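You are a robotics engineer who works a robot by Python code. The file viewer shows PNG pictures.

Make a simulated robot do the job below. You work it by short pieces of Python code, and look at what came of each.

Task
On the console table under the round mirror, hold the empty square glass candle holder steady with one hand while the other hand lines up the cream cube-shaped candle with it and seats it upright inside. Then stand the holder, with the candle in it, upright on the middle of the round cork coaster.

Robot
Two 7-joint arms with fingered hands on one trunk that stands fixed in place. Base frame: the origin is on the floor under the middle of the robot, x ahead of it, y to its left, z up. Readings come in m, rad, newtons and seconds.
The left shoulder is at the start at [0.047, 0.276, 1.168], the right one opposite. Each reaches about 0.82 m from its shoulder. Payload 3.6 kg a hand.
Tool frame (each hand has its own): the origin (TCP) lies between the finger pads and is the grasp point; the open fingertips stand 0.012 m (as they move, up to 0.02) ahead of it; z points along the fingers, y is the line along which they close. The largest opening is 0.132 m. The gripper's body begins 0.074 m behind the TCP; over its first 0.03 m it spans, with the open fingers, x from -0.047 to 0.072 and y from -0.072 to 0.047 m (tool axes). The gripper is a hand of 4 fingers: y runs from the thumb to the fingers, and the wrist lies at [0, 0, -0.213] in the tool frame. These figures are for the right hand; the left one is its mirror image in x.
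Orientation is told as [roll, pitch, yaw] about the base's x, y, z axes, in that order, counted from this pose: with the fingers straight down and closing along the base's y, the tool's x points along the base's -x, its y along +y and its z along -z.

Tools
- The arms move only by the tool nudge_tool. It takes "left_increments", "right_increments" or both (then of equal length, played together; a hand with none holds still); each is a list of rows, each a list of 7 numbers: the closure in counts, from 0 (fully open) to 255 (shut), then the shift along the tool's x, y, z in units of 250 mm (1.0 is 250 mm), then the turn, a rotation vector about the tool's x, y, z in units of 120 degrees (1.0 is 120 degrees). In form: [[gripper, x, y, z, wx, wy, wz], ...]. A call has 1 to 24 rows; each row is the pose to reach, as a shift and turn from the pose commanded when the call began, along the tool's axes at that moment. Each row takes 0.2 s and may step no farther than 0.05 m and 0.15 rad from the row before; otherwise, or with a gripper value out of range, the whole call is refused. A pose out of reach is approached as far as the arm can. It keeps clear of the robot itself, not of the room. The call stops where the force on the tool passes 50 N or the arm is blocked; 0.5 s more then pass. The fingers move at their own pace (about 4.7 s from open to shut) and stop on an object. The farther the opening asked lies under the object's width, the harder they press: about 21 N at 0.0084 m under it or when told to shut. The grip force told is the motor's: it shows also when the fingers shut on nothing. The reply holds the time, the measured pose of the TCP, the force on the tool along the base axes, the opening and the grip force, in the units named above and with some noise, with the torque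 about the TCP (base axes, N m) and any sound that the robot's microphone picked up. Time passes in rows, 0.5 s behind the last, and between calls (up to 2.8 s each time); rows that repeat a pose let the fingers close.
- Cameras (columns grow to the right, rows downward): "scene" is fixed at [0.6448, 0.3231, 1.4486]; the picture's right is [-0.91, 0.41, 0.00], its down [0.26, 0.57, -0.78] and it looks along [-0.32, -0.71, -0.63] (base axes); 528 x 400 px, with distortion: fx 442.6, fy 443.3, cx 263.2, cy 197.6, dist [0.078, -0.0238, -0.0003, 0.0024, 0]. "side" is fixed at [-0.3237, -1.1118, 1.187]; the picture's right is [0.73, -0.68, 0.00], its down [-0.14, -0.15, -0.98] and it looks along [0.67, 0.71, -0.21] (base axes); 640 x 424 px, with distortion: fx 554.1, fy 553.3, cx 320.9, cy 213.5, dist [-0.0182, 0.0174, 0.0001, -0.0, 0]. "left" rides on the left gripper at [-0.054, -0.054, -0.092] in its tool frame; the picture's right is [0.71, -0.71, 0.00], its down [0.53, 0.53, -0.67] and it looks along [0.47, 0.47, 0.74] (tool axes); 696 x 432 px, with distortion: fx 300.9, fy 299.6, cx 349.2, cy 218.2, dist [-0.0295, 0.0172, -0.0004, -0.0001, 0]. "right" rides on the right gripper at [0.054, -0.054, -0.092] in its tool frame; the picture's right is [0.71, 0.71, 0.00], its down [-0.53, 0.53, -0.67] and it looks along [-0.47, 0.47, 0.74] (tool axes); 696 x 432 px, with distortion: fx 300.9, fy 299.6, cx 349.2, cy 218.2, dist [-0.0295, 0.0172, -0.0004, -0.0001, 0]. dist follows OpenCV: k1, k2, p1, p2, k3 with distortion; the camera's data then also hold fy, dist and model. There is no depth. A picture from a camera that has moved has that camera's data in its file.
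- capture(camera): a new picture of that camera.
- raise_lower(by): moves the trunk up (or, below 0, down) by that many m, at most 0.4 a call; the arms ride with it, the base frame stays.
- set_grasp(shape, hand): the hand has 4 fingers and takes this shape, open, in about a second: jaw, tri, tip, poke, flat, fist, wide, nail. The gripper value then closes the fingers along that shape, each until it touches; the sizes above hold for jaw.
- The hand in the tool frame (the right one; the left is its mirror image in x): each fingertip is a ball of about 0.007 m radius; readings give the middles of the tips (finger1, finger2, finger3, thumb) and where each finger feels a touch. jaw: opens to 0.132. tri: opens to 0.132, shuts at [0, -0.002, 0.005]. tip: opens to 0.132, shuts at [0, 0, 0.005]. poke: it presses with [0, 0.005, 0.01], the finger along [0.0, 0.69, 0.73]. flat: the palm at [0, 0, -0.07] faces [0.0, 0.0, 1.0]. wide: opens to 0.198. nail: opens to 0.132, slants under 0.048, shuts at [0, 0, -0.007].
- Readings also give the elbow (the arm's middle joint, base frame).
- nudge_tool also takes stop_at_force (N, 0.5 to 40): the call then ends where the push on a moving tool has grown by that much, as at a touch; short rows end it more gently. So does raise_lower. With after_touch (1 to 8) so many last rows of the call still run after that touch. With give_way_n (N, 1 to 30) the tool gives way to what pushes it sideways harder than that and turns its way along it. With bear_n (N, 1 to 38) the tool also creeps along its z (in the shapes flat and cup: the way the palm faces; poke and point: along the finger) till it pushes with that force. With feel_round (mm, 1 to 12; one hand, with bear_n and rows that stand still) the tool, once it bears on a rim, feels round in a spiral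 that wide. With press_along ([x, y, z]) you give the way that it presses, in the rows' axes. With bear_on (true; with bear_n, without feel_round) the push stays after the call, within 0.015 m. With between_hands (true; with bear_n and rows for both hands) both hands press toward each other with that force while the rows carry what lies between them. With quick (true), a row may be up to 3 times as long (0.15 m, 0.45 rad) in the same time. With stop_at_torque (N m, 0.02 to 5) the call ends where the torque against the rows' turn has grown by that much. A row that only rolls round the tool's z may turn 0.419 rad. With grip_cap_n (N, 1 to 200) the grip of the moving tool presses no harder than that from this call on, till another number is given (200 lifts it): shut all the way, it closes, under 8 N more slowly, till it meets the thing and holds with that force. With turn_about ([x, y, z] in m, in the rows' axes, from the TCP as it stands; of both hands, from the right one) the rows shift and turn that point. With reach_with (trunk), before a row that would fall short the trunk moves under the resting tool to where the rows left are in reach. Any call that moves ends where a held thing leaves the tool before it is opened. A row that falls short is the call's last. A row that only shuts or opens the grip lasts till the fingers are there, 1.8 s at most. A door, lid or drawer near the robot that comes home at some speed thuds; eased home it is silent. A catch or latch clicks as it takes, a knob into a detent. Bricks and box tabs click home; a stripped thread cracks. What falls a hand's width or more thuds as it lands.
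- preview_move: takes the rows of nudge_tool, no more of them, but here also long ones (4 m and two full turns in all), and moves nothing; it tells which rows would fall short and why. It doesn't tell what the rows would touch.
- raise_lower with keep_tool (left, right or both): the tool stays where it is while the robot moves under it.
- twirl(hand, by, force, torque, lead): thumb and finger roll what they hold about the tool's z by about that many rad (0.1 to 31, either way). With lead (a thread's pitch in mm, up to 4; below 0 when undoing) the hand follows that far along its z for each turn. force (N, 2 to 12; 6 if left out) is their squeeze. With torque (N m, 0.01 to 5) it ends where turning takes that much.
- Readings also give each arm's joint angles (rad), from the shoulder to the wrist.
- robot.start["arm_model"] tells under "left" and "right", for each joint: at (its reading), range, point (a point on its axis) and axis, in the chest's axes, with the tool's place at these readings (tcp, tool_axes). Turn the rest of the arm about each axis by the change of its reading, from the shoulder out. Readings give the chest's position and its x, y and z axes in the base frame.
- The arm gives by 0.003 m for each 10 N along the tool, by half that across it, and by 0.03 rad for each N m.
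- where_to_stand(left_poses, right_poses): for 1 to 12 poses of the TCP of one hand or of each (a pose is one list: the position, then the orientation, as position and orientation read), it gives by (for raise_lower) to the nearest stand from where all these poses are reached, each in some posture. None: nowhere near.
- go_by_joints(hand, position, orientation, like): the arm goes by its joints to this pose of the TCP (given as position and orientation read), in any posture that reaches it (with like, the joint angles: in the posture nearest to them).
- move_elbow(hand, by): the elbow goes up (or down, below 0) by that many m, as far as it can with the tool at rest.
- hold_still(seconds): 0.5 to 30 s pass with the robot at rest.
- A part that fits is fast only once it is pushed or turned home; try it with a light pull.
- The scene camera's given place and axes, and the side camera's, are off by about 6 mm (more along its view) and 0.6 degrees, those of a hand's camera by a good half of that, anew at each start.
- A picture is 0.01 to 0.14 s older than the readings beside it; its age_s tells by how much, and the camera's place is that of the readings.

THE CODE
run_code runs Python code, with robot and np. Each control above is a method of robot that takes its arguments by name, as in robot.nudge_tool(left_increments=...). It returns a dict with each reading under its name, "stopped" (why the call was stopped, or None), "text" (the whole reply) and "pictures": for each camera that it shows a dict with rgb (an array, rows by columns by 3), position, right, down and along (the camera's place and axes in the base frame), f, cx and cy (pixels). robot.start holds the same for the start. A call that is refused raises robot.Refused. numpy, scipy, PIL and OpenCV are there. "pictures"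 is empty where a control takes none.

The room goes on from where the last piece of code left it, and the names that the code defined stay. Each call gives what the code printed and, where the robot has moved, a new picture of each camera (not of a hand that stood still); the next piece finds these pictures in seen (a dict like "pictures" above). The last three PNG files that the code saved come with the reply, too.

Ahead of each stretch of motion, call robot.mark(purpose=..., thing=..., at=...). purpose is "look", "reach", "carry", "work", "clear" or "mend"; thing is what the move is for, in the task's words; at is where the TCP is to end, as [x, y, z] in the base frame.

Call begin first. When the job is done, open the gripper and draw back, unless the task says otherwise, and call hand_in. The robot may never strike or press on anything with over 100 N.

Request:
begin()

```text
The code runs in /workdir/runs/start0.
time: 0.0
left_position: [0.4178, -0.0277, 1.0309]
left_orientation: [0.0, 0.002, 0.001]
left_contact_force: [-0.2, 0.1, -0.2]
left_torque: [0.01, -0.01, 0.01]
left_opening: 0.1322
left_finger_force: 0.1
left_shape: jaw
left_fingertips: [[-0.0733, -0.0002, 0.0041], [0.0, 0.073, 0.0047], [0.0733, 0.0002, 0.0053], [-0.0003, -0.0733, 0.005]]
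left_joint angles: [1.717, 0.367, -1.182, 1.466, -1.45, 1.679, -0.113]
left_elbow: [0.3569, 0.2532, 1.211]
right_position: [0.2834, -0.3986, 1.1054]
right_orientation: [0.002, 0.001, 0.001]
right_contact_force: [0.1, 0.2, 0.6]
right_torque: [-0.02, 0.04, -0.01]
right_opening: 0.1319
right_finger_force: 0.1
right_shape: jaw
right_fingertips: [[0.0721, 0.0005, 0.0047], [0.0002, 0.0715, 0.0048], [-0.0717, -0.0004, 0.0051], [0.0001, -0.0731, 0.005]]
right_joint angles: [0.255, 1.925, 0.222, 2.192, -1.019, 1.702, 2.307]
right_elbow: [0.0536, -0.5705, 1.2682]
trunk travel left (down, up): [-0.423, 0.253]
chest position: [0.0072, -0.0005, 1.1469]
chest axes: [[0.9995, -0.0004, -0.0301], [0.0004, 1.0, 0.0001], [0.0301, -0.0001, 0.9995]]
at 0 s; pictures: scene, right, left, side
```

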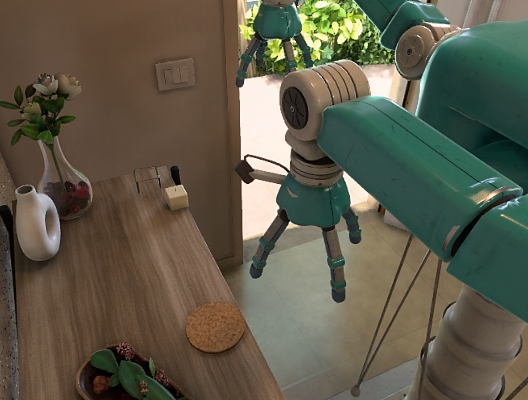

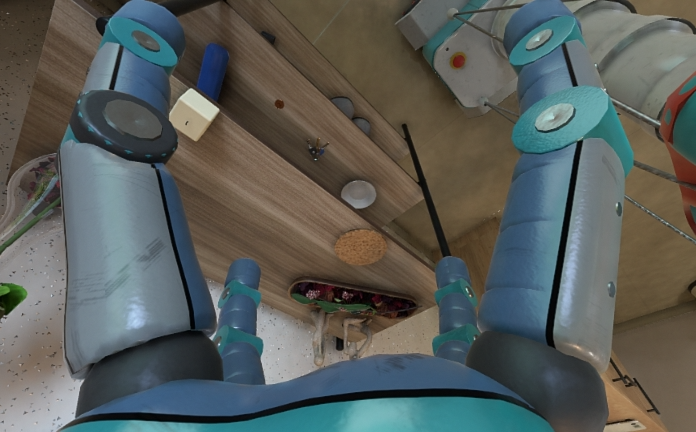

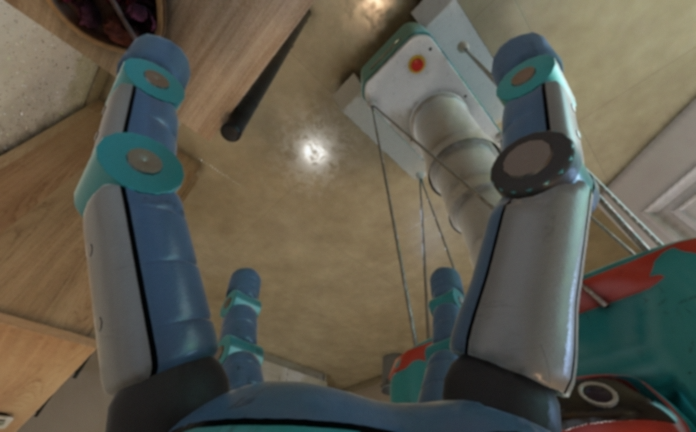

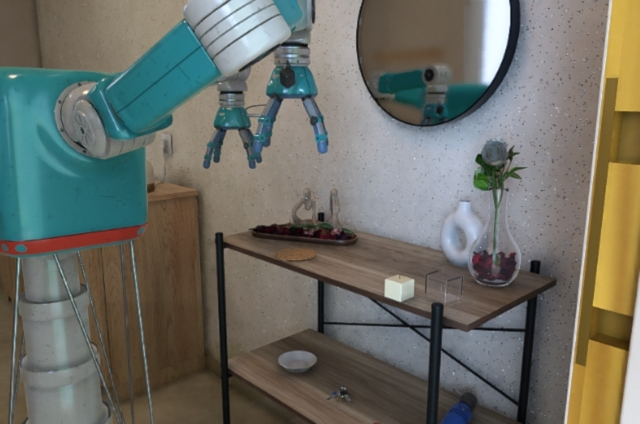

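```python
import cv2, json
from PIL import Image
S=robot.start
print([k for k in S.keys()])
print(S['text'])
P=S['pictures']
for k,v in P.items():
    print(k,{a:(b if a!='rgb' else b.shape) for a,b in v.items()})
print(S['arm_model'])
def crop(p,box,sc,name):
    im=Image.fromarray(p['rgb'] if isinstance(p,dict) else p).crop(box)
    im=im.resize((im.width*sc,im.height*sc),Image.BICUBIC); im.save(name)
crop(P['scene'],(115,145,215,225),10,'a.png')
crop(P['side'],(370,255,480,325),10,'b.png')
crop(P['right'],(140,60,260,160),8,'c.png')
```

```text
['stopped', 'text', 'time', 'left_position', 'left_orientation', 'left_contact_force', 'left_torque', 'left_opening', 'left_finger_force', 'left_shape', 'left_fingertips', 'left_joint angles', 'left_elbow', 'right_position', 'right_orientation', 'right_contact_force', 'right_torque', 'right_opening', 'right_finger_force', 'right_shape', 'right_fingertips', 'right_joint angles', 'right_elbow', 'trunk travel left (down, up)', 'chest position', 'chest axes', 'pictures', 'arm_model']
time: 0.0
left_position: [0.4178, -0.0277, 1.0309]
left_orientation: [0.0, 0.002, 0.001]
left_contact_force: [-0.2, 0.1, -0.2]
left_torque: [0.01, -0.01, 0.01]
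left_opening: 0.1322
left_finger_force: 0.1
left_shape: jaw
left_fingertips: [[-0.0733, -0.0002, 0.0041], [0.0, 0.073, 0.0047], [0.0733, 0.0002, 0.0053], [-0.0003, -0.0733, 0.005]]
left_joint angles: [1.717, 0.367, -1.182, 1.466, -1.45, 1.679, -0.113]
left_elbow: [0.3569, 0.2532, 1.211]
right_position: [0.2834, -0.3986, 1.1054]
right_orientation: [0.002, 0.001, 0.001]
right_contact_force: [0.1, 0.2, 0.6]
right_torque: [-0.02, 0.04, -0.01]
right_opening: 0.1319
right_finger_force: 0.1
right_shape: jaw
right_fingertips: [[0.0721, 0.0005, 0.0047], [0.0002, 0.0715, 0.0048], [-0.0717, -0.0004, 0.0051], [0.0001, -0.0731, 0.005]]
right_joint angles: [0.255, 1.925, 0.222, 2.192, -1.019, 1.702, 2.307]
right_elbow: [0.0536, -0.5705, 1.2682]
trunk travel left (down, up): [-0.423, 0.253]
chest position: [0.0072, -0.0005, 1.1469]
chest axes: [[0.9995, -0.0004, -0.0301], [0.0004, 1.0, 0.0001], [0.0301, -0.0001, 0.9995]]
scene {'position': array([0.6448, 0.3231, 1.4486]), 'right': array([-0.9116,  0.4111,  0.    ]), 'down': array([ 0.2581,  0.5724, -0.7783]), 'along': array([-0.32  , -0.7095, -0.6279]), 'f': 442.6, 'cx': 263.2, 'cy': 197.6, 'fy': 443.3, 'dist': array([ 0.078 , -0.0238, -0.0003,  0.0024,  0.    ]), 'model': 'radial', 'age_s': 0.098, 'rgb': (400, 528, 3)}
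right {'position': array([ 0.2293, -0.4536,  1.1954]), 'right': array([-7.060e-01,  7.082e-01,  6.000e-04]), 'down': array([0.5264, 0.5241, 0.6695]), 'along': array([ 0.4738,  0.4729, -0.7428]), 'f': 300.9, 'cx': 349.2, 'cy': 218.2, 'fy': 299.6, 'dist': array([-0.0295,  0.0172, -0.0004, -0.0001,  0.    ]), 'model': 'radial', 'age_s': 0.09, 'rgb': (432, 696, 3)}
left {'position': array([ 0.4715, -0.0812,  1.1229]), 'right': array([-7.080e-01, -7.062e-01,  2.000e-04]), 'down': array([-0.5245,  0.5259,  0.6696]), 'along': array([-0.473 ,  0.474 , -0.7427]), 'f': 300.9, 'cx': 349.2, 'cy': 218.2, 'fy': 299.6, 'dist': array([-0.0295,  0.0172, -0.0004, -0.0001,  0.    ]), 'model': 'radial', 'age_s': 0.076, 'rgb': (432, 696, 3)}
side {'position': array([-0.3237, -1.1118,  1.187 ]), 'right': array([ 0.7291, -0.6844,  0.    ]), 'down': array([-0.1408, -0.15  , -0.9786]), 'along': array([ 0.6698,  0.7135, -0.2057]), 'f': 554.1, 'cx': 320.9, 'cy': 213.5, 'fy': 553.3, 'dist': array([-0.0182,  0.0174,  0.0001, -0.    ,  0.    ]), 'model': 'radial', 'age_s': 0.091, 'rgb': (424, 640, 3)}
{'left': {'at': [1.71793, 0.36687, -1.18159, 1.46608, -1.44985, 1.67831, -0.11327], 'range': [[-1.15192, 2.96706], [-0.40143, 2.56563], [-2.56563, 2.56563], [0.03491, 2.51327], [-2.86234, 2.86234], [-2.00713, 2.00713], [-3.00197, 3.00197]], 'point': [[0.0191, 0.2146, 0.0015], [0.039, 0.2759, 0.0235], [0.1313, 0.2778, 0.0385], [0.347, 0.2533, 0.0763], [0.3857, 0.1659, 0.0908], [0.4069, -0.0276, 0.1125], [0.4086, -0.0276, 0.0575]], 'axis': [[0.0002, -0.9554, -0.2955], [-0.1473, -0.2923, 0.9449], [-0.9869, -0.0206, -0.1603], [0.1615, -0.0923, -0.9826], [-0.1087, 0.9879, -0.1107], [0.9932, 0.1126, 0.0298], [-0.03, 0.0, 0.9996]], 'slides': [False, False, False, False, False, False, False], 'tcp': [0.4133, -0.0276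, -0.1003], 'tool_axes': [[-0.9996, 0.0004, -0.03], [0.0004, 1.0, 0.0], [0.03, 0.0, -0.9996]]}, 'right': {'at': [0.25447, 1.9251, 0.22201, 2.19283, -1.01892, 1.701, 2.3075], 'range': [[-1.15192, 2.96706], [-0.40143, 2.56563], [-2.56563, 2.56563], [0.03491, 2.51327], [-2.86234, 2.86234], [-2.00713, 2.00713], [-3.00197, 3.00197]], 'point': [[0.0191, -0.2145, 0.0015], [0.0242, -0.2824, 0.0021], [0.0229, -0.3702, 0.0344], [0.0457, -0.5708, 0.1225], [0.1278, -0.5292, 0.1522], [0.2708, -0.3987, 0.182], [0.2724, -0.3987, 0.127]], 'axis': [[-0.0002, -0.9553, 0.2956], [-0.9676, -0.0744, -0.2412], [-0.0139, -0.9384, 0.3453], [-0.459, 0.3128, 0.8316], [0.7301, 0.6662, 0.1524], [-0.6718, 0.7405, -0.0188], [0.0295, 0.0014, -0.9996]], 'slides': [False, False, False, False, False, False, False], 'tcp': [0.277, -0.3984, -0.0308], 'tool_axes': [[-0.9996, -0.0003, -0.0295], [-0.0003, 1.0, 0.0014], [0.0295, 0.0014, -0.9996]]}}
at 0 s; pictures: a.png, b.png, c.png
```

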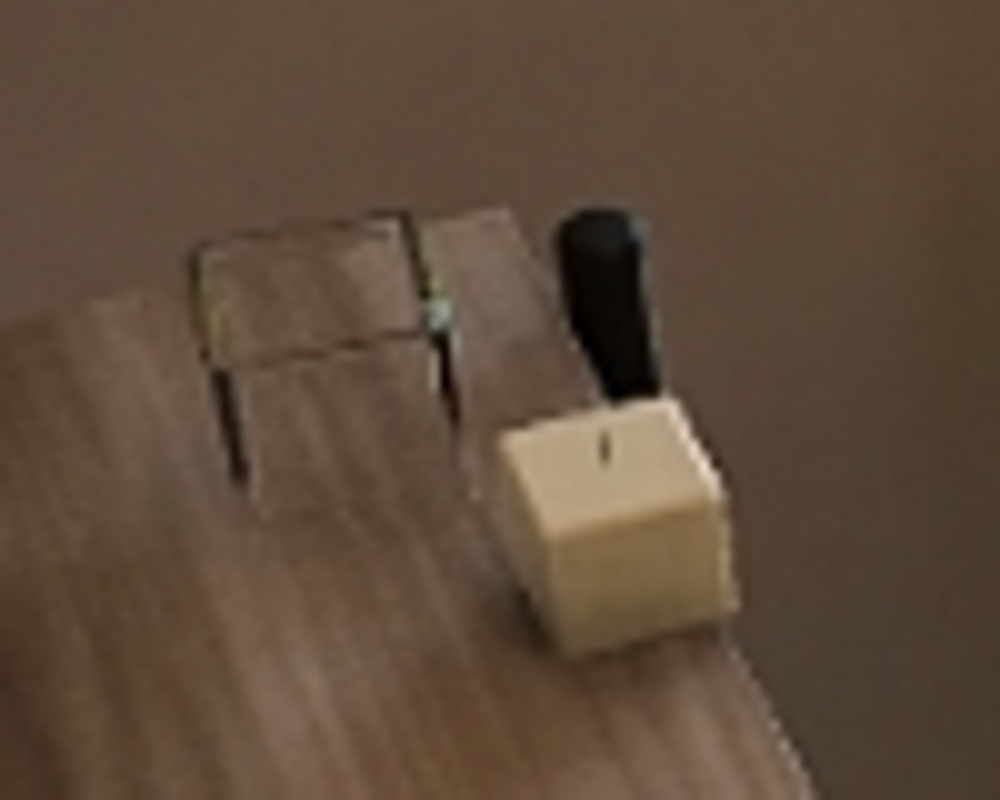

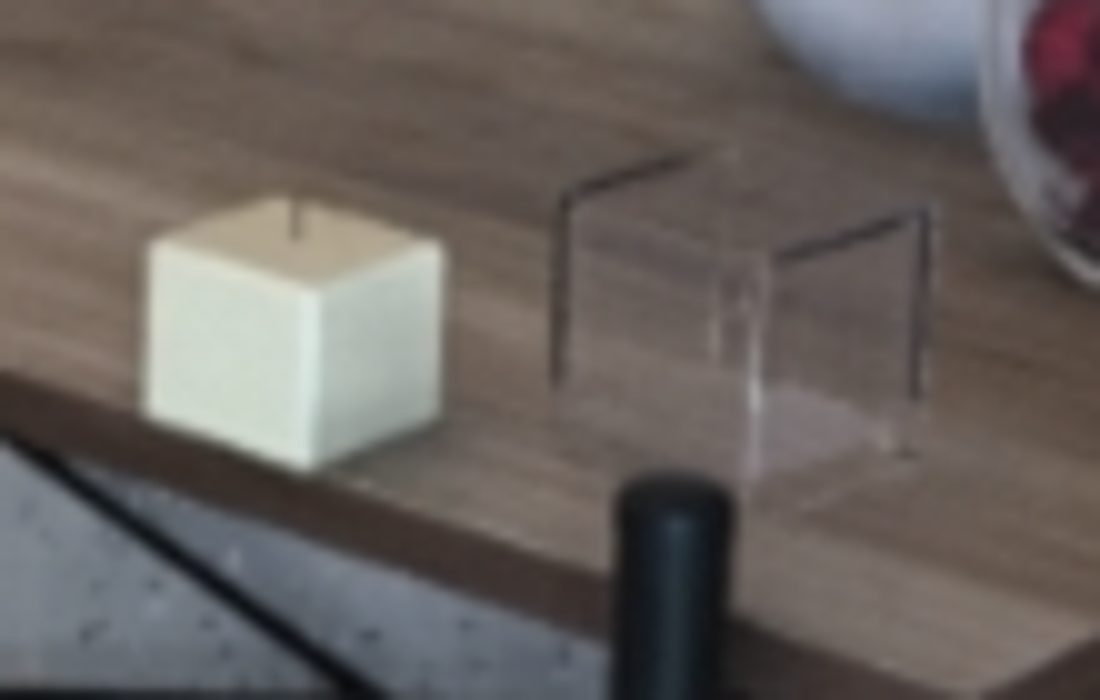

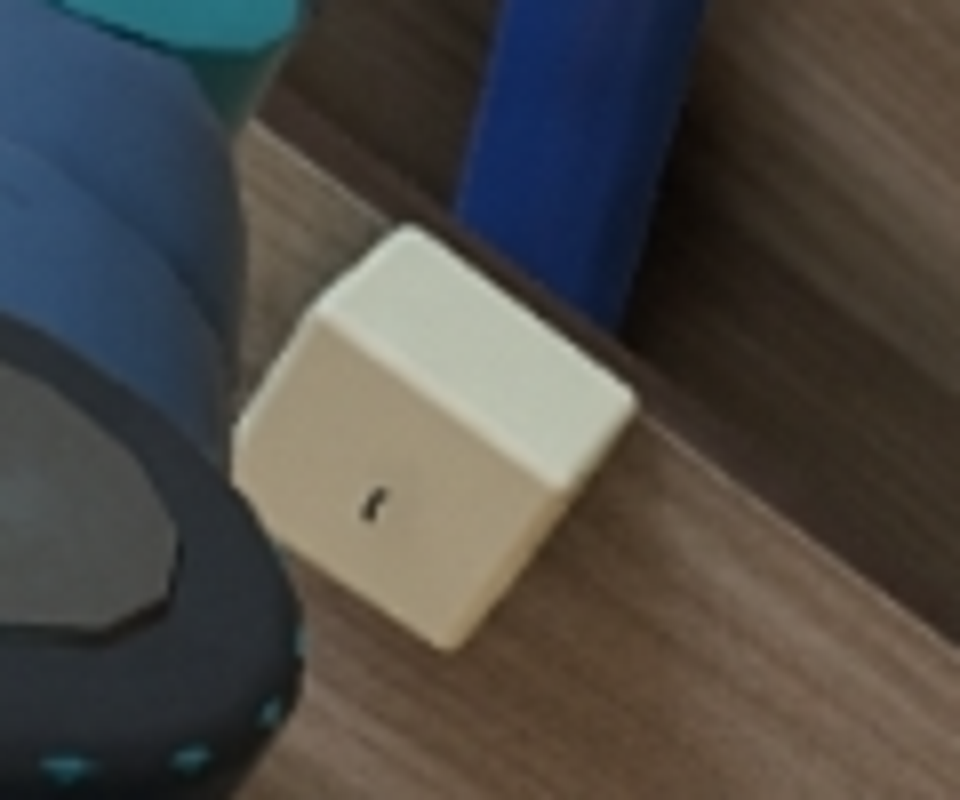

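```python
from scipy.spatial.transform import Rotation as Rot
from scipy.optimize import least_squares
np.set_printoptions(precision=4,suppress=True,linewidth=150)
def avg(cam,n=6):
    ps=[robot.capture(camera=cam)['pictures'][cam] for i in range(n)]
    p=dict(ps[0]); p['rgb']=np.clip(np.mean([q['rgb'] for q in ps],0)+.5,0,255).astype(np.uint8)
    for k in ['position','right','down','along']: p[k]=np.mean([q[k] for q in ps],0)
    return p
def Kof(p): return np.array([[p['f'],0,p['cx']],[0,p['fy'],p['cy']],[0,0,1.]])
def Rof(p):
    M=np.array([p['right'],p['down'],p['along']]); u,s,v=np.linalg.svd(M); return u@v
def ray(p,uv):
    x=cv2.undistortPoints(np.array([[uv]],float),Kof(p),np.array(p['dist']))[0,0]
    d=Rof(p).T@np.array([x[0],x[1],1]); return np.array(p['position']),d/np.linalg.norm(d)
def proj(p,X):
    X=np.atleast_2d(np.array(X,float)); Xc=(X-p['position'])@Rof(p).T
    return cv2.projectPoints(Xc,np.zeros(3),np.zeros(3),Kof(p),np.array(p['dist']))[0][:,0]
def tri(obs):
    A=np.zeros((3,3));b=np.zeros(3)
    for p,uv in obs:
        o,d=ray(p,uv);M=np.eye(3)-np.outer(d,d);A+=M;b+=M@o
    X=np.linalg.solve(A,b)
    return X,[np.round(proj(p,X)[0]-uv,1) for p,uv in obs]
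def onz(p,uv,z):
    o,d=ray(p,uv);return o+d*(z-o[2])/d[2]
A0={c:avg(c) for c in ['scene','side','right','left']}
print(robot.capture(camera='scene').get('time'))
def cp(box,sc): return lambda x,y:(box[0]+x/sc-.5,box[1]+y/sc-.5)
a=cp((115,145),10);b=cp((370,255),10);c=cp((140,60),8)
sc,sd,rt=A0['scene'],A0['side'],A0['right']
print('wick base',tri([(sc,a(604,465)),(sd,b(297,240)),(rt,c(381,492))]))
print('top -x-y',tri([(sc,a(672,397)),(sd,b(312,290)),(rt,c(315,310))]))
print('top -x+y',tri([(sc,a(725,495)),(sd,b(148,243)),(rt,c(560,490))]))
print('top +x+y',tri([(sc,a(548,540)),(sd,b(283,195)),(rt,c(448,655))]))
print('top +x-y',tri([(sc,a(498,435)),(sd,b(445,240))]))
print('bot -x+y',tri([(sc,a(738,607)),(sd,b(143,413)),(rt,c(640,402))]))
print('bot -x-y',tri([(sd,b(308,472)),(rt,c(408,220))]))
print('holder')
print('top -x-y',tri([(sc,a(408,212)),(sd,b(765,262))]))
print('top -x+y',tri([(sc,a(445,330)),(sd,b(560,195))]))
print('top +x+y',tri([(sc,a(215,370)),(sd,b(730,145))]))
print('top +x-y',tri([(sc,a(192,248)),(sd,b(932,207))]))
crop(A0['scene'],(0,0,528,400),3,'a.png')
crop(A0['side'],(200,130,580,380),4,'b.png')
crop(A0['right'],(0,0,696,432),2,'c.png')
```

```text
None
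wick base (array([ 0.4932, -0.4762,  0.8361]), [array([ 3.9, -2.2]), array([4.6, 3.6]), array([3.6, 8.7])])
top -x-y (array([ 0.4723, -0.496 ,  0.8359]), [array([ 3.6, -2.5]), array([4.4, 3.7]), array([4.2, 9.2])])
top -x+y (array([ 0.4721, -0.4561,  0.8355]), [array([ 3.5, -2.4]), array([4.4, 3.6]), array([3.8, 8.1])])
top +x+y (array([ 0.5126, -0.4558,  0.8357]), [array([ 3.5, -2.2]), array([4. , 3.6]), array([3.2, 7.8])])
top +x-y (array([ 0.5214, -0.4824,  0.8403]), [array([1.2, 0.9]), array([ 1.4, -0.9])])
bot -x+y (array([ 0.4717, -0.4561,  0.8014]), [array([ 3.9, -1.9]), array([4.3, 3.2]), array([2.4, 7.7])])
bot -x-y (array([ 0.4538, -0.5023,  0.8143]), [array([ 0.9, -0.5]), array([ 1.6, -0.4])])
holder
top -x-y (array([ 0.5217, -0.5557,  0.8541]), [array([1.2, 0.9]), array([ 1.4, -1.1])])
top -x+y (array([ 0.5253, -0.5063,  0.8545]), [array([1.2, 0.9]), array([ 1.4, -1. ])])
top +x+y (array([ 0.5753, -0.5109,  0.855 ]), [array([1.3, 1. ]), array([ 1.4, -1.1])])
top +x-y (array([ 0.5705, -0.5601,  0.855 ]), [array([1.1, 1. ]), array([ 1.3, -1.1])])
at 0 s; pictures: a.png, b.png, c.png
```

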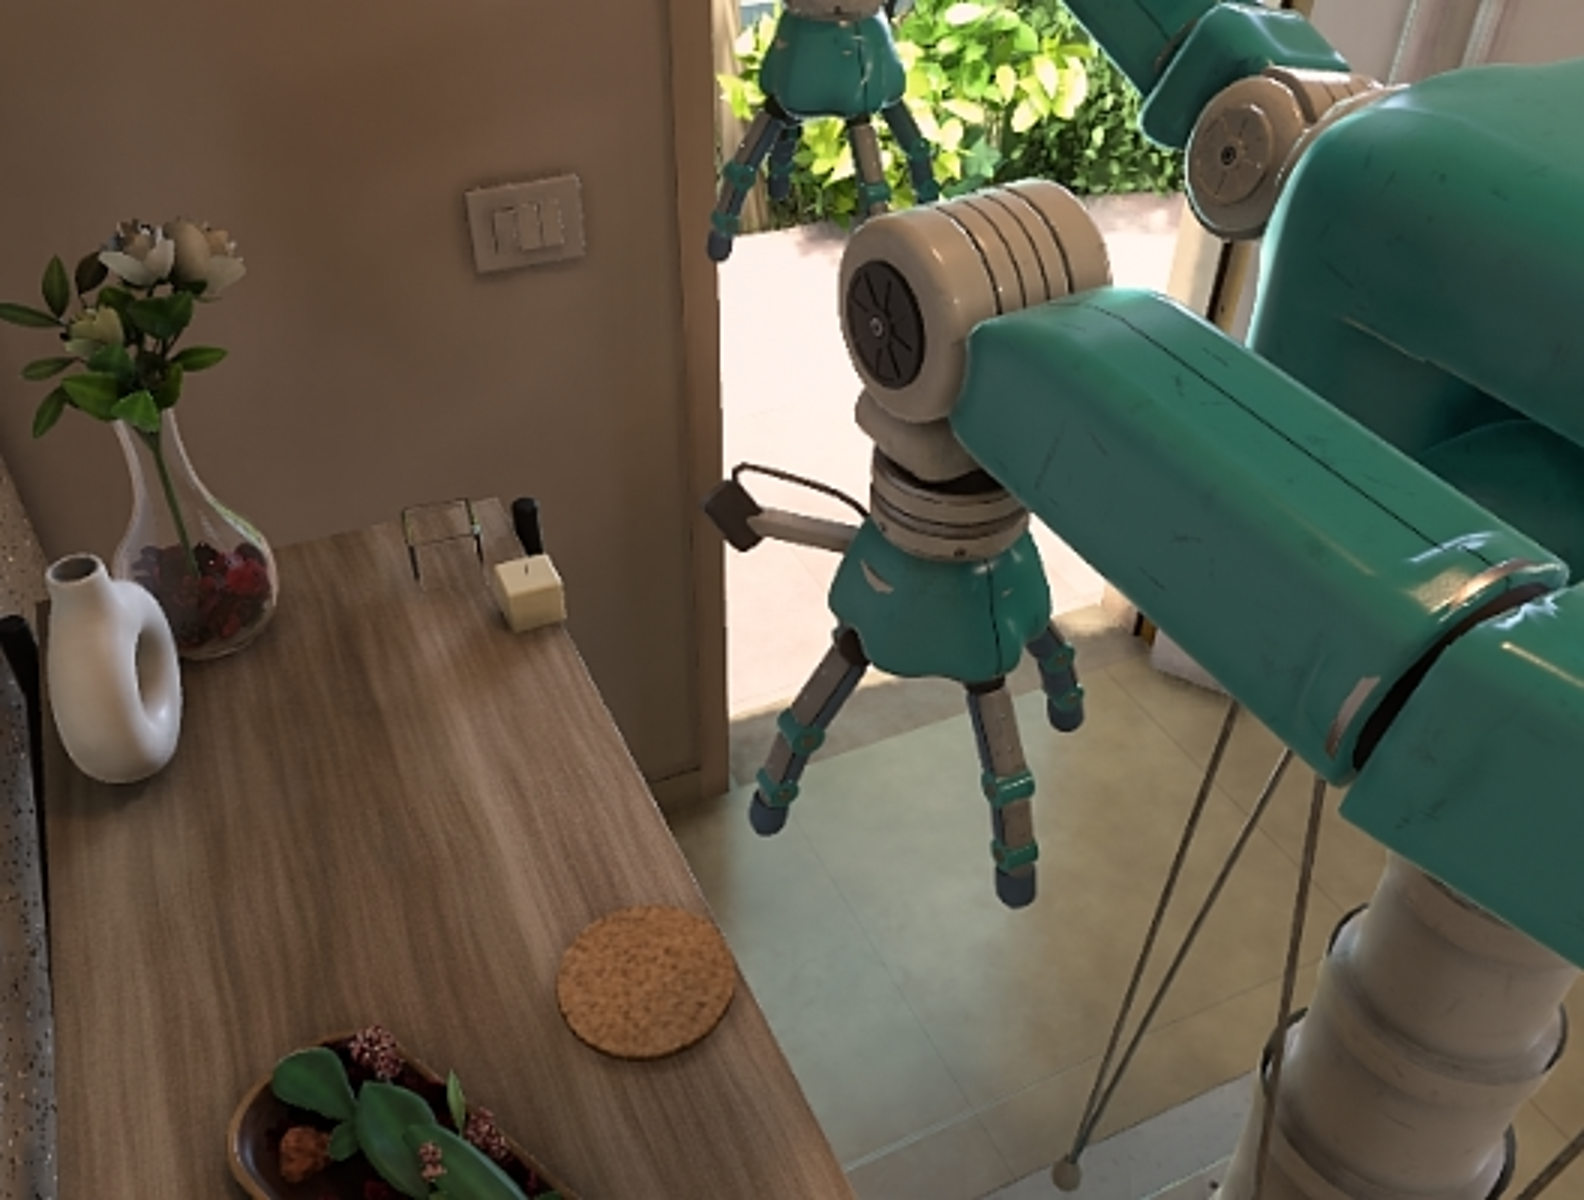

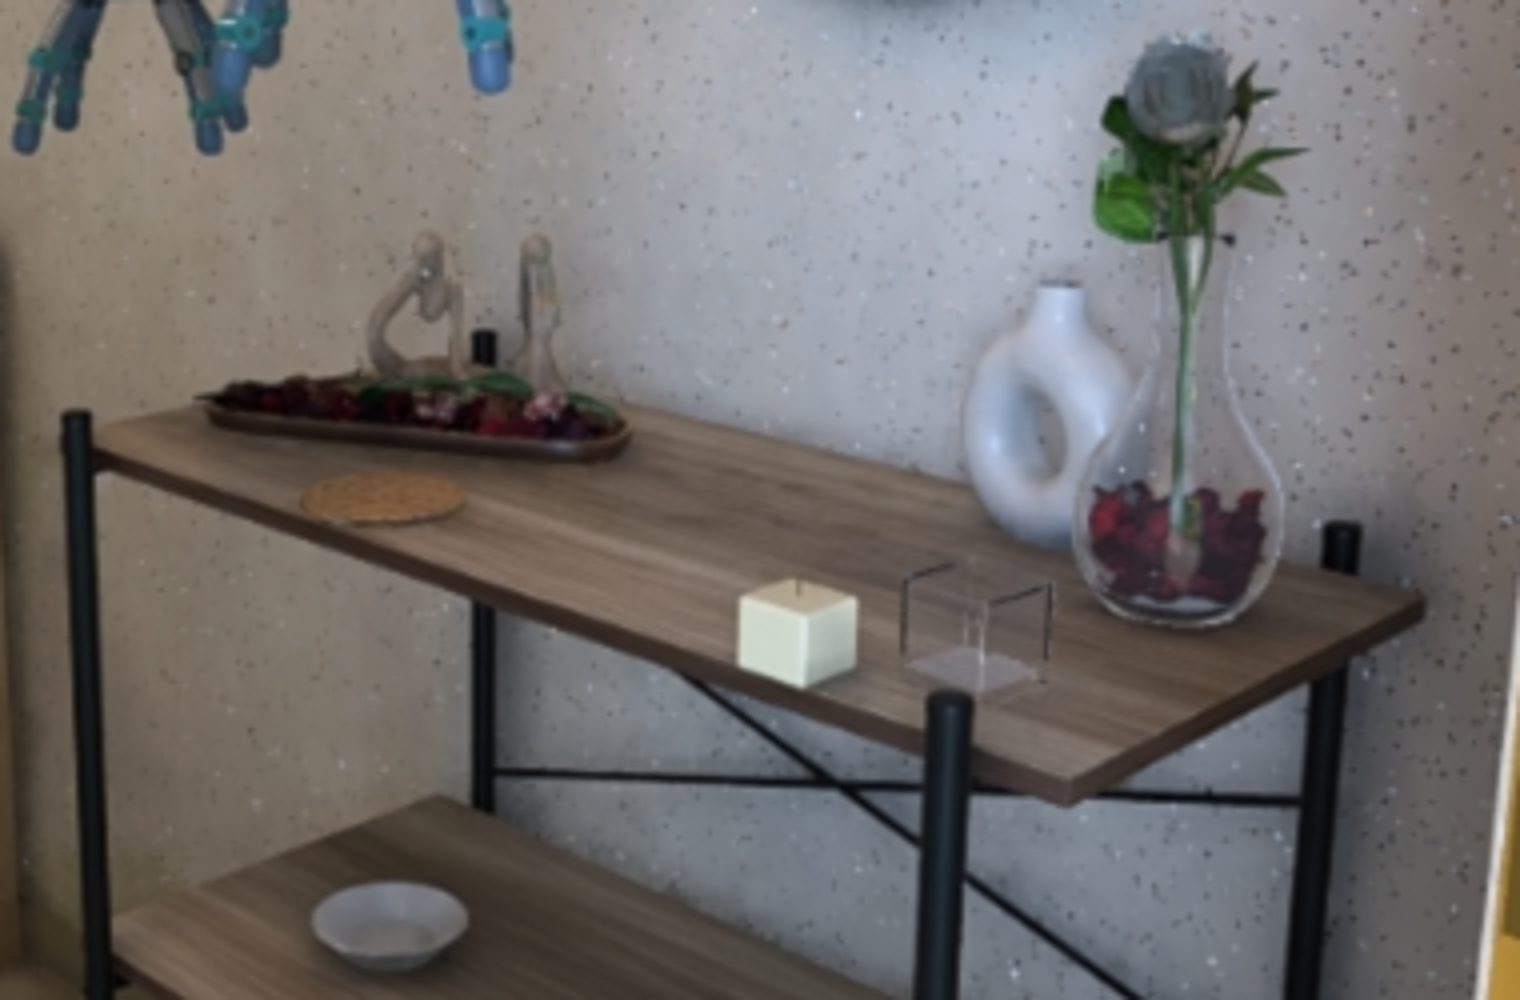

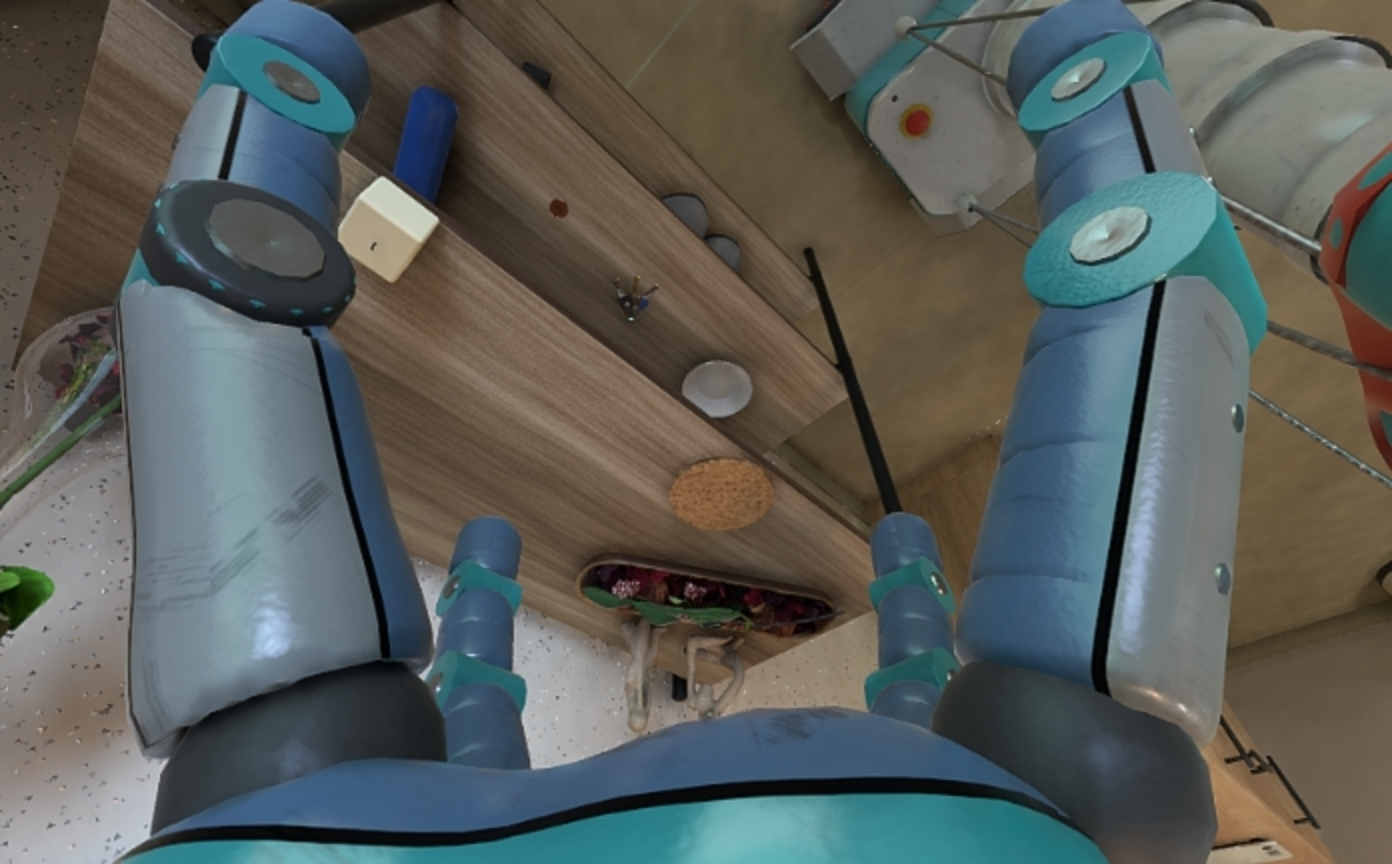

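```python
R0=np.diag([-1.,1,-1])
def Rt(o): return Rot.from_euler('xyz',o).as_matrix()@R0
def rpy(R): return Rot.from_matrix(R@R0.T).as_euler('xyz')
def tips(r,h): return np.array(r[h+'_position'])+np.array(r[h+'_fingertips'])@Rt(r[h+'_orientation']).T
from PIL import ImageDraw
def over(p,box,s,name,pts=(),lines=(),gain=1):
    arr=np.clip(p['rgb']*float(gain),0,255).astype(np.uint8)
    im=Image.fromarray(arr).crop(box); im=im.resize((im.width*s,im.height*s),Image.BICUBIC); d=ImageDraw.Draw(im)
    f=lambda X:[((u+.5-box[0])*s,(v+.5-box[1])*s) for u,v in proj(p,X)]
    if len(pts):
        for i,(u,v) in enumerate(f(pts)):
            d.ellipse((u-3,v-3,u+3,v+3),outline='red'); d.text((u+5,v),str(i),fill='yellow')
    for L in lines: d.line(f(L),fill='red')
    if name: im.save(name)
    return im
T=np.vstack([tips(S,'left'),tips(S,'right')])
print(T); print(proj(sc,T)); print(proj(sd,T)); print(proj(rt,T[4:])); print(proj(A0['left'],T[:4]))
over(sc,(220,40,380,320),5,'a.png',T,gain=1.5)
over(sd,(190,110,340,180),9,'b.png',T,gain=1.3)
over(rt,(0,0,696,432),2,'c.png',T[4:])
for pose in ([0.545,-0.53,0.84,-1.5,0,0.4],[0.49,-0.47,0.84,0,0,0],[0.49,-0.47,0.84,-1.0,0,0.5]):
    print(robot.where_to_stand(left_poses=[pose])['text'])
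```

```text
[[ 0.4911 -0.0278  1.0267]
 [ 0.4177  0.0453  1.0262]
 [ 0.3445 -0.0276  1.0257]
 [ 0.4182 -0.101   1.0259]
 [ 0.2113 -0.3982  1.1008]
 [ 0.2831 -0.3271  1.1007]
 [ 0.3551 -0.3989  1.1002]
 [ 0.2834 -0.4717  1.1003]]
[[259.9526 266.8886]
 [340.5305 290.2588]
 [357.6866 234.7235]
 [285.556  216.8618]
 [313.9736  66.9224]
 [298.1834  88.4381]
 [245.5894  80.2255]
 [264.6567  59.8247]]
[[260.3426 164.2588]
 [218.2025 164.3133]
 [208.3953 169.9163]
 [254.0918 170.0048]
 [259.36   152.2917]
 [267.6374 146.78  ]
 [324.8509 147.2142]
 [323.7341 152.8659]]
[[524.7539  70.7395]
 [448.4103 278.1128]
 [252.9699 277.7289]
 [176.0621  67.1041]]
[[173.824   60.2057]
 [251.4433 275.0931]
 [448.0985 274.5029]
 [524.2477  58.4218]]
by: None
by: None
by: None
at 0 s; pictures: scene, side, a.png, b.png, c.png
```

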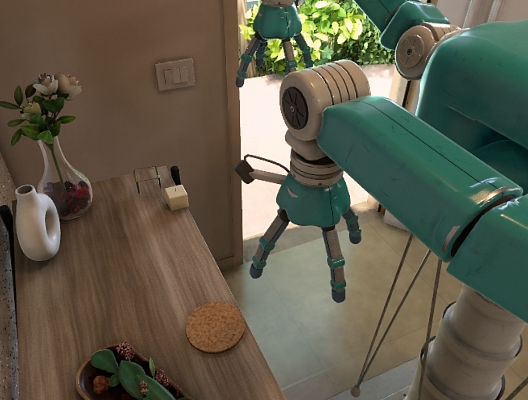

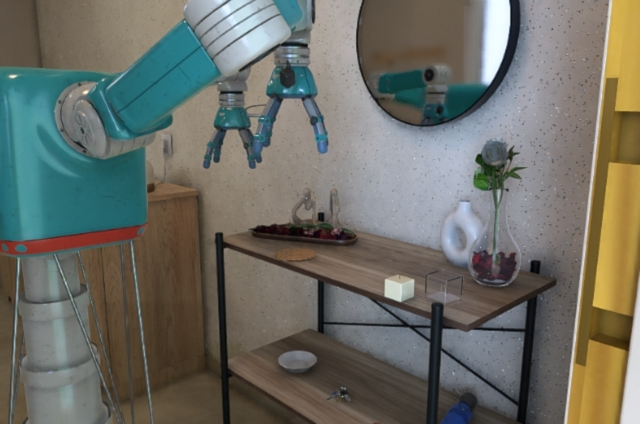

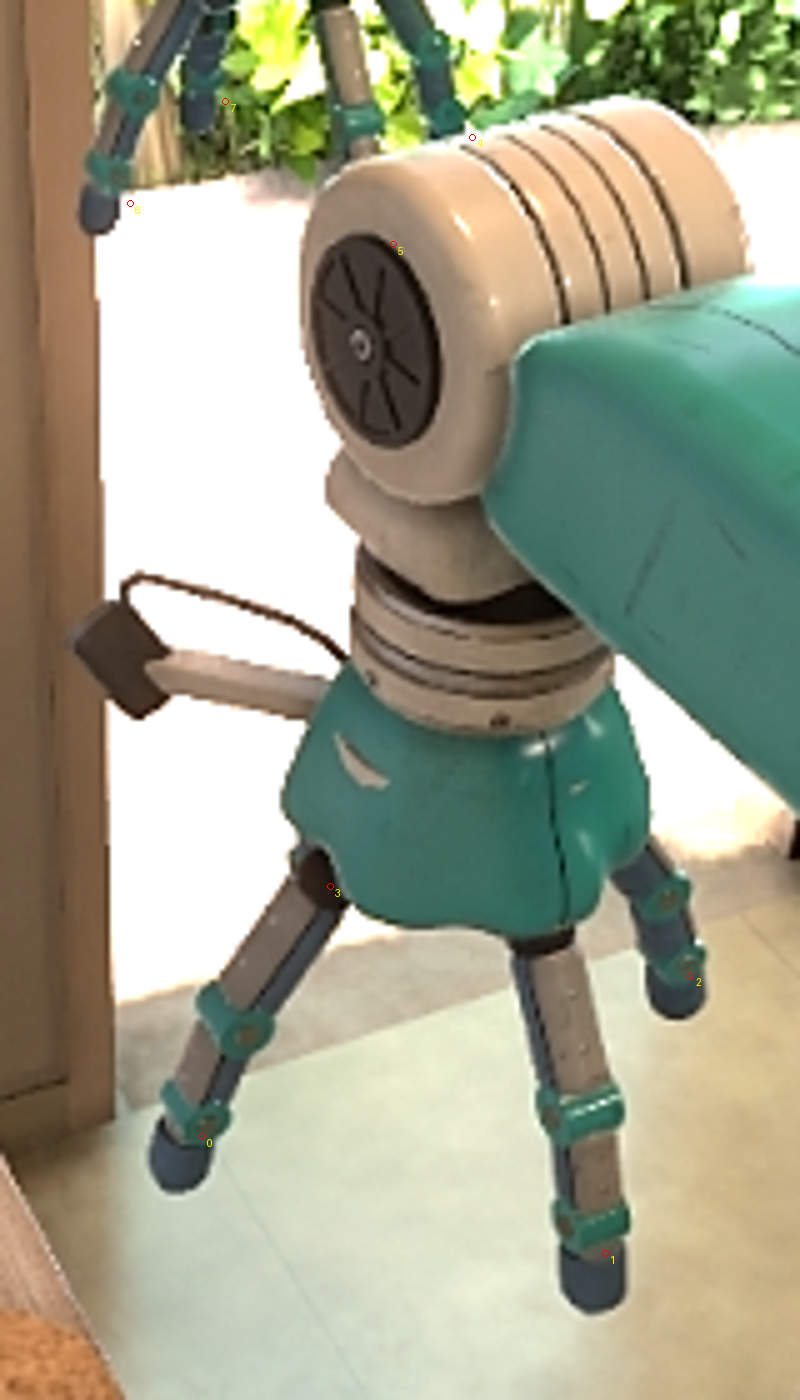

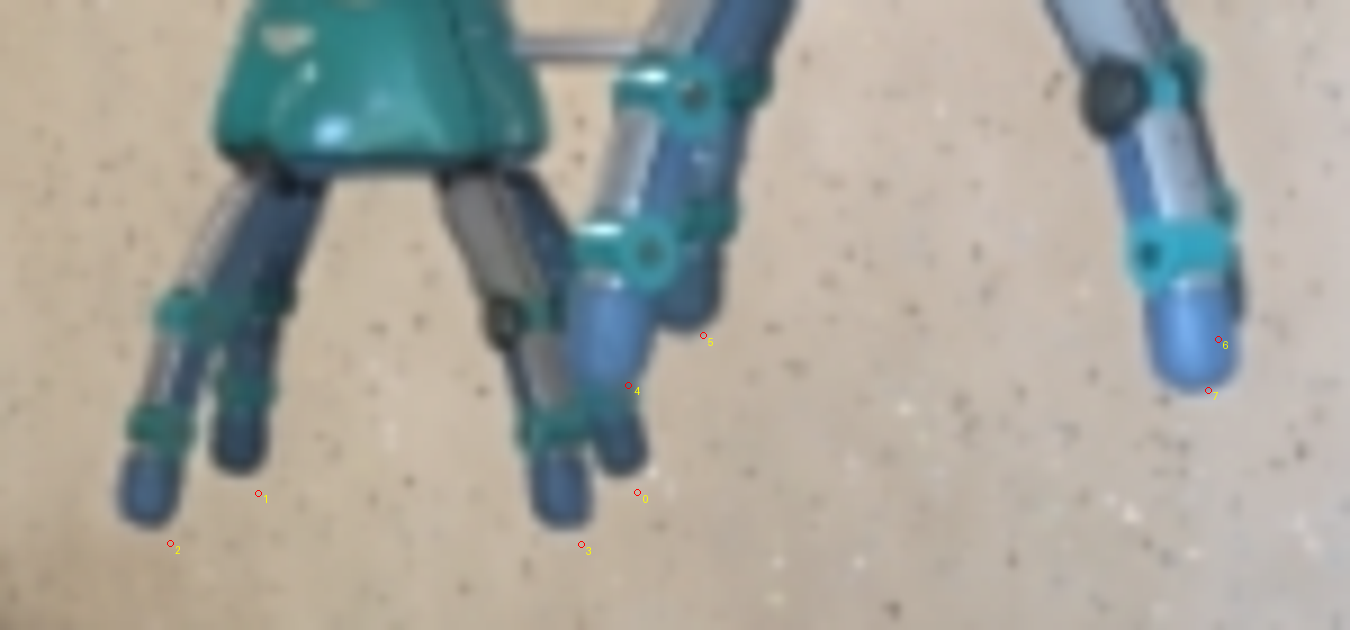

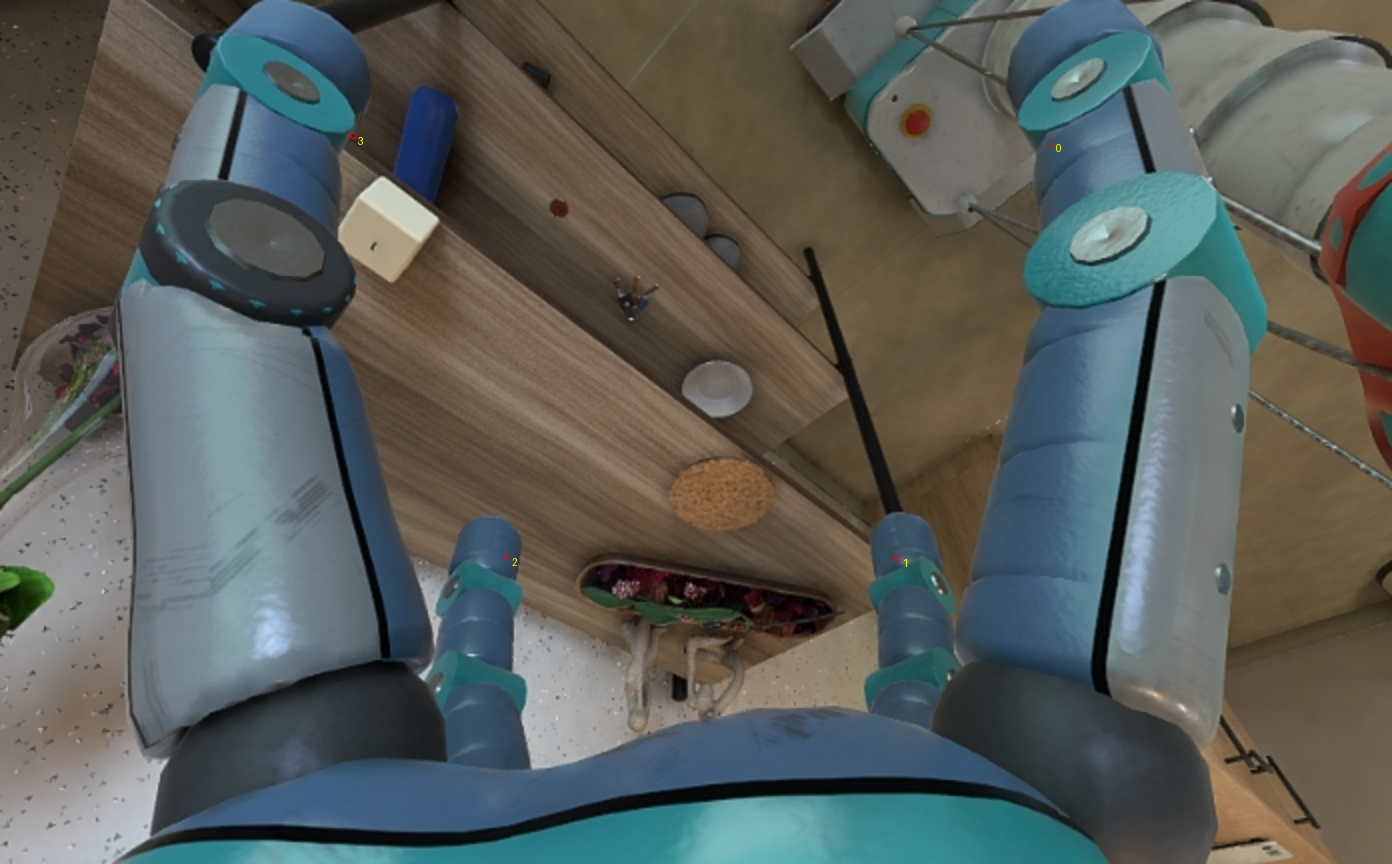

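```python
def grid(p,box,s,step=10,gain=1,pts=(),lines=()):
    im=over(p,box,s,None,pts,lines,gain); d=ImageDraw.Draw(im)
    for u in range((box[0]//step+1)*step,box[2],step):
        x=(u+.5-box[0])*s; d.line((x,0,x,8),fill='yellow'); d.text((x+2,8),str(u),fill='yellow')
        for v in range((box[1]//step+1)*step,box[3],step):
            y=(v+.5-box[1])*s; d.point((x,y),fill='yellow')
    for v in range((box[1]//step+1)*step,box[3],step):
        y=(v+.5-box[1])*s; d.line((0,y,8,y),fill='yellow'); d.text((10,y-5),str(v),fill='yellow')
    return im
def mont(ims,name,cols=2):
    w=max(i.width for i in ims);h=max(i.height for i in ims)
    M=Image.new('RGB',(w*cols,h*((len(ims)+cols-1)//cols)))
    for k,i in enumerate(ims): M.paste(i,((k%cols)*w,(k//cols)*h))
    M.save(name)
lt=A0['left']
mont([grid(rt,(100,0,200,80),7,gain=1.5),grid(rt,(490,0,590,80),7,gain=1.5),grid(rt,(200,240,300,320),7,gain=1.5),grid(rt,(400,240,500,320),7,gain=1.5)],'a.png')
mont([grid(lt,(100,20,200,100),7,gain=1.5),grid(lt,(480,20,580,100),7,gain=1.5),grid(lt,(200,240,300,320),7,gain=1.5),grid(lt,(400,240,500,320),7,gain=1.5)],'b.png')
grid(lt,(0,0,696,432),2,50,1.3).save('c.png')
for i in range(4):
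    p=robot.capture(camera='right')['pictures']['right']; print(p['position'],p['along'],p['right'])
print(rt['position'],lt['position'])
```

```text
[ 0.2293 -0.4536  1.1954] [ 0.4738  0.4729 -0.7428] [-0.706   0.7082  0.0006]
[ 0.2293 -0.4536  1.1954] [ 0.4738  0.4729 -0.7428] [-0.706   0.7082  0.0006]
[ 0.2293 -0.4536  1.1954] [ 0.4738  0.4729 -0.7428] [-0.706   0.7082  0.0006]
[ 0.2293 -0.4536  1.1954] [ 0.4738  0.4729 -0.7428] [-0.706   0.7082  0.0006]
[ 0.2293 -0.4536  1.1954] [ 0.4715 -0.0812  1.1229]
at 0 s; pictures: a.png, b.png, c.png
```

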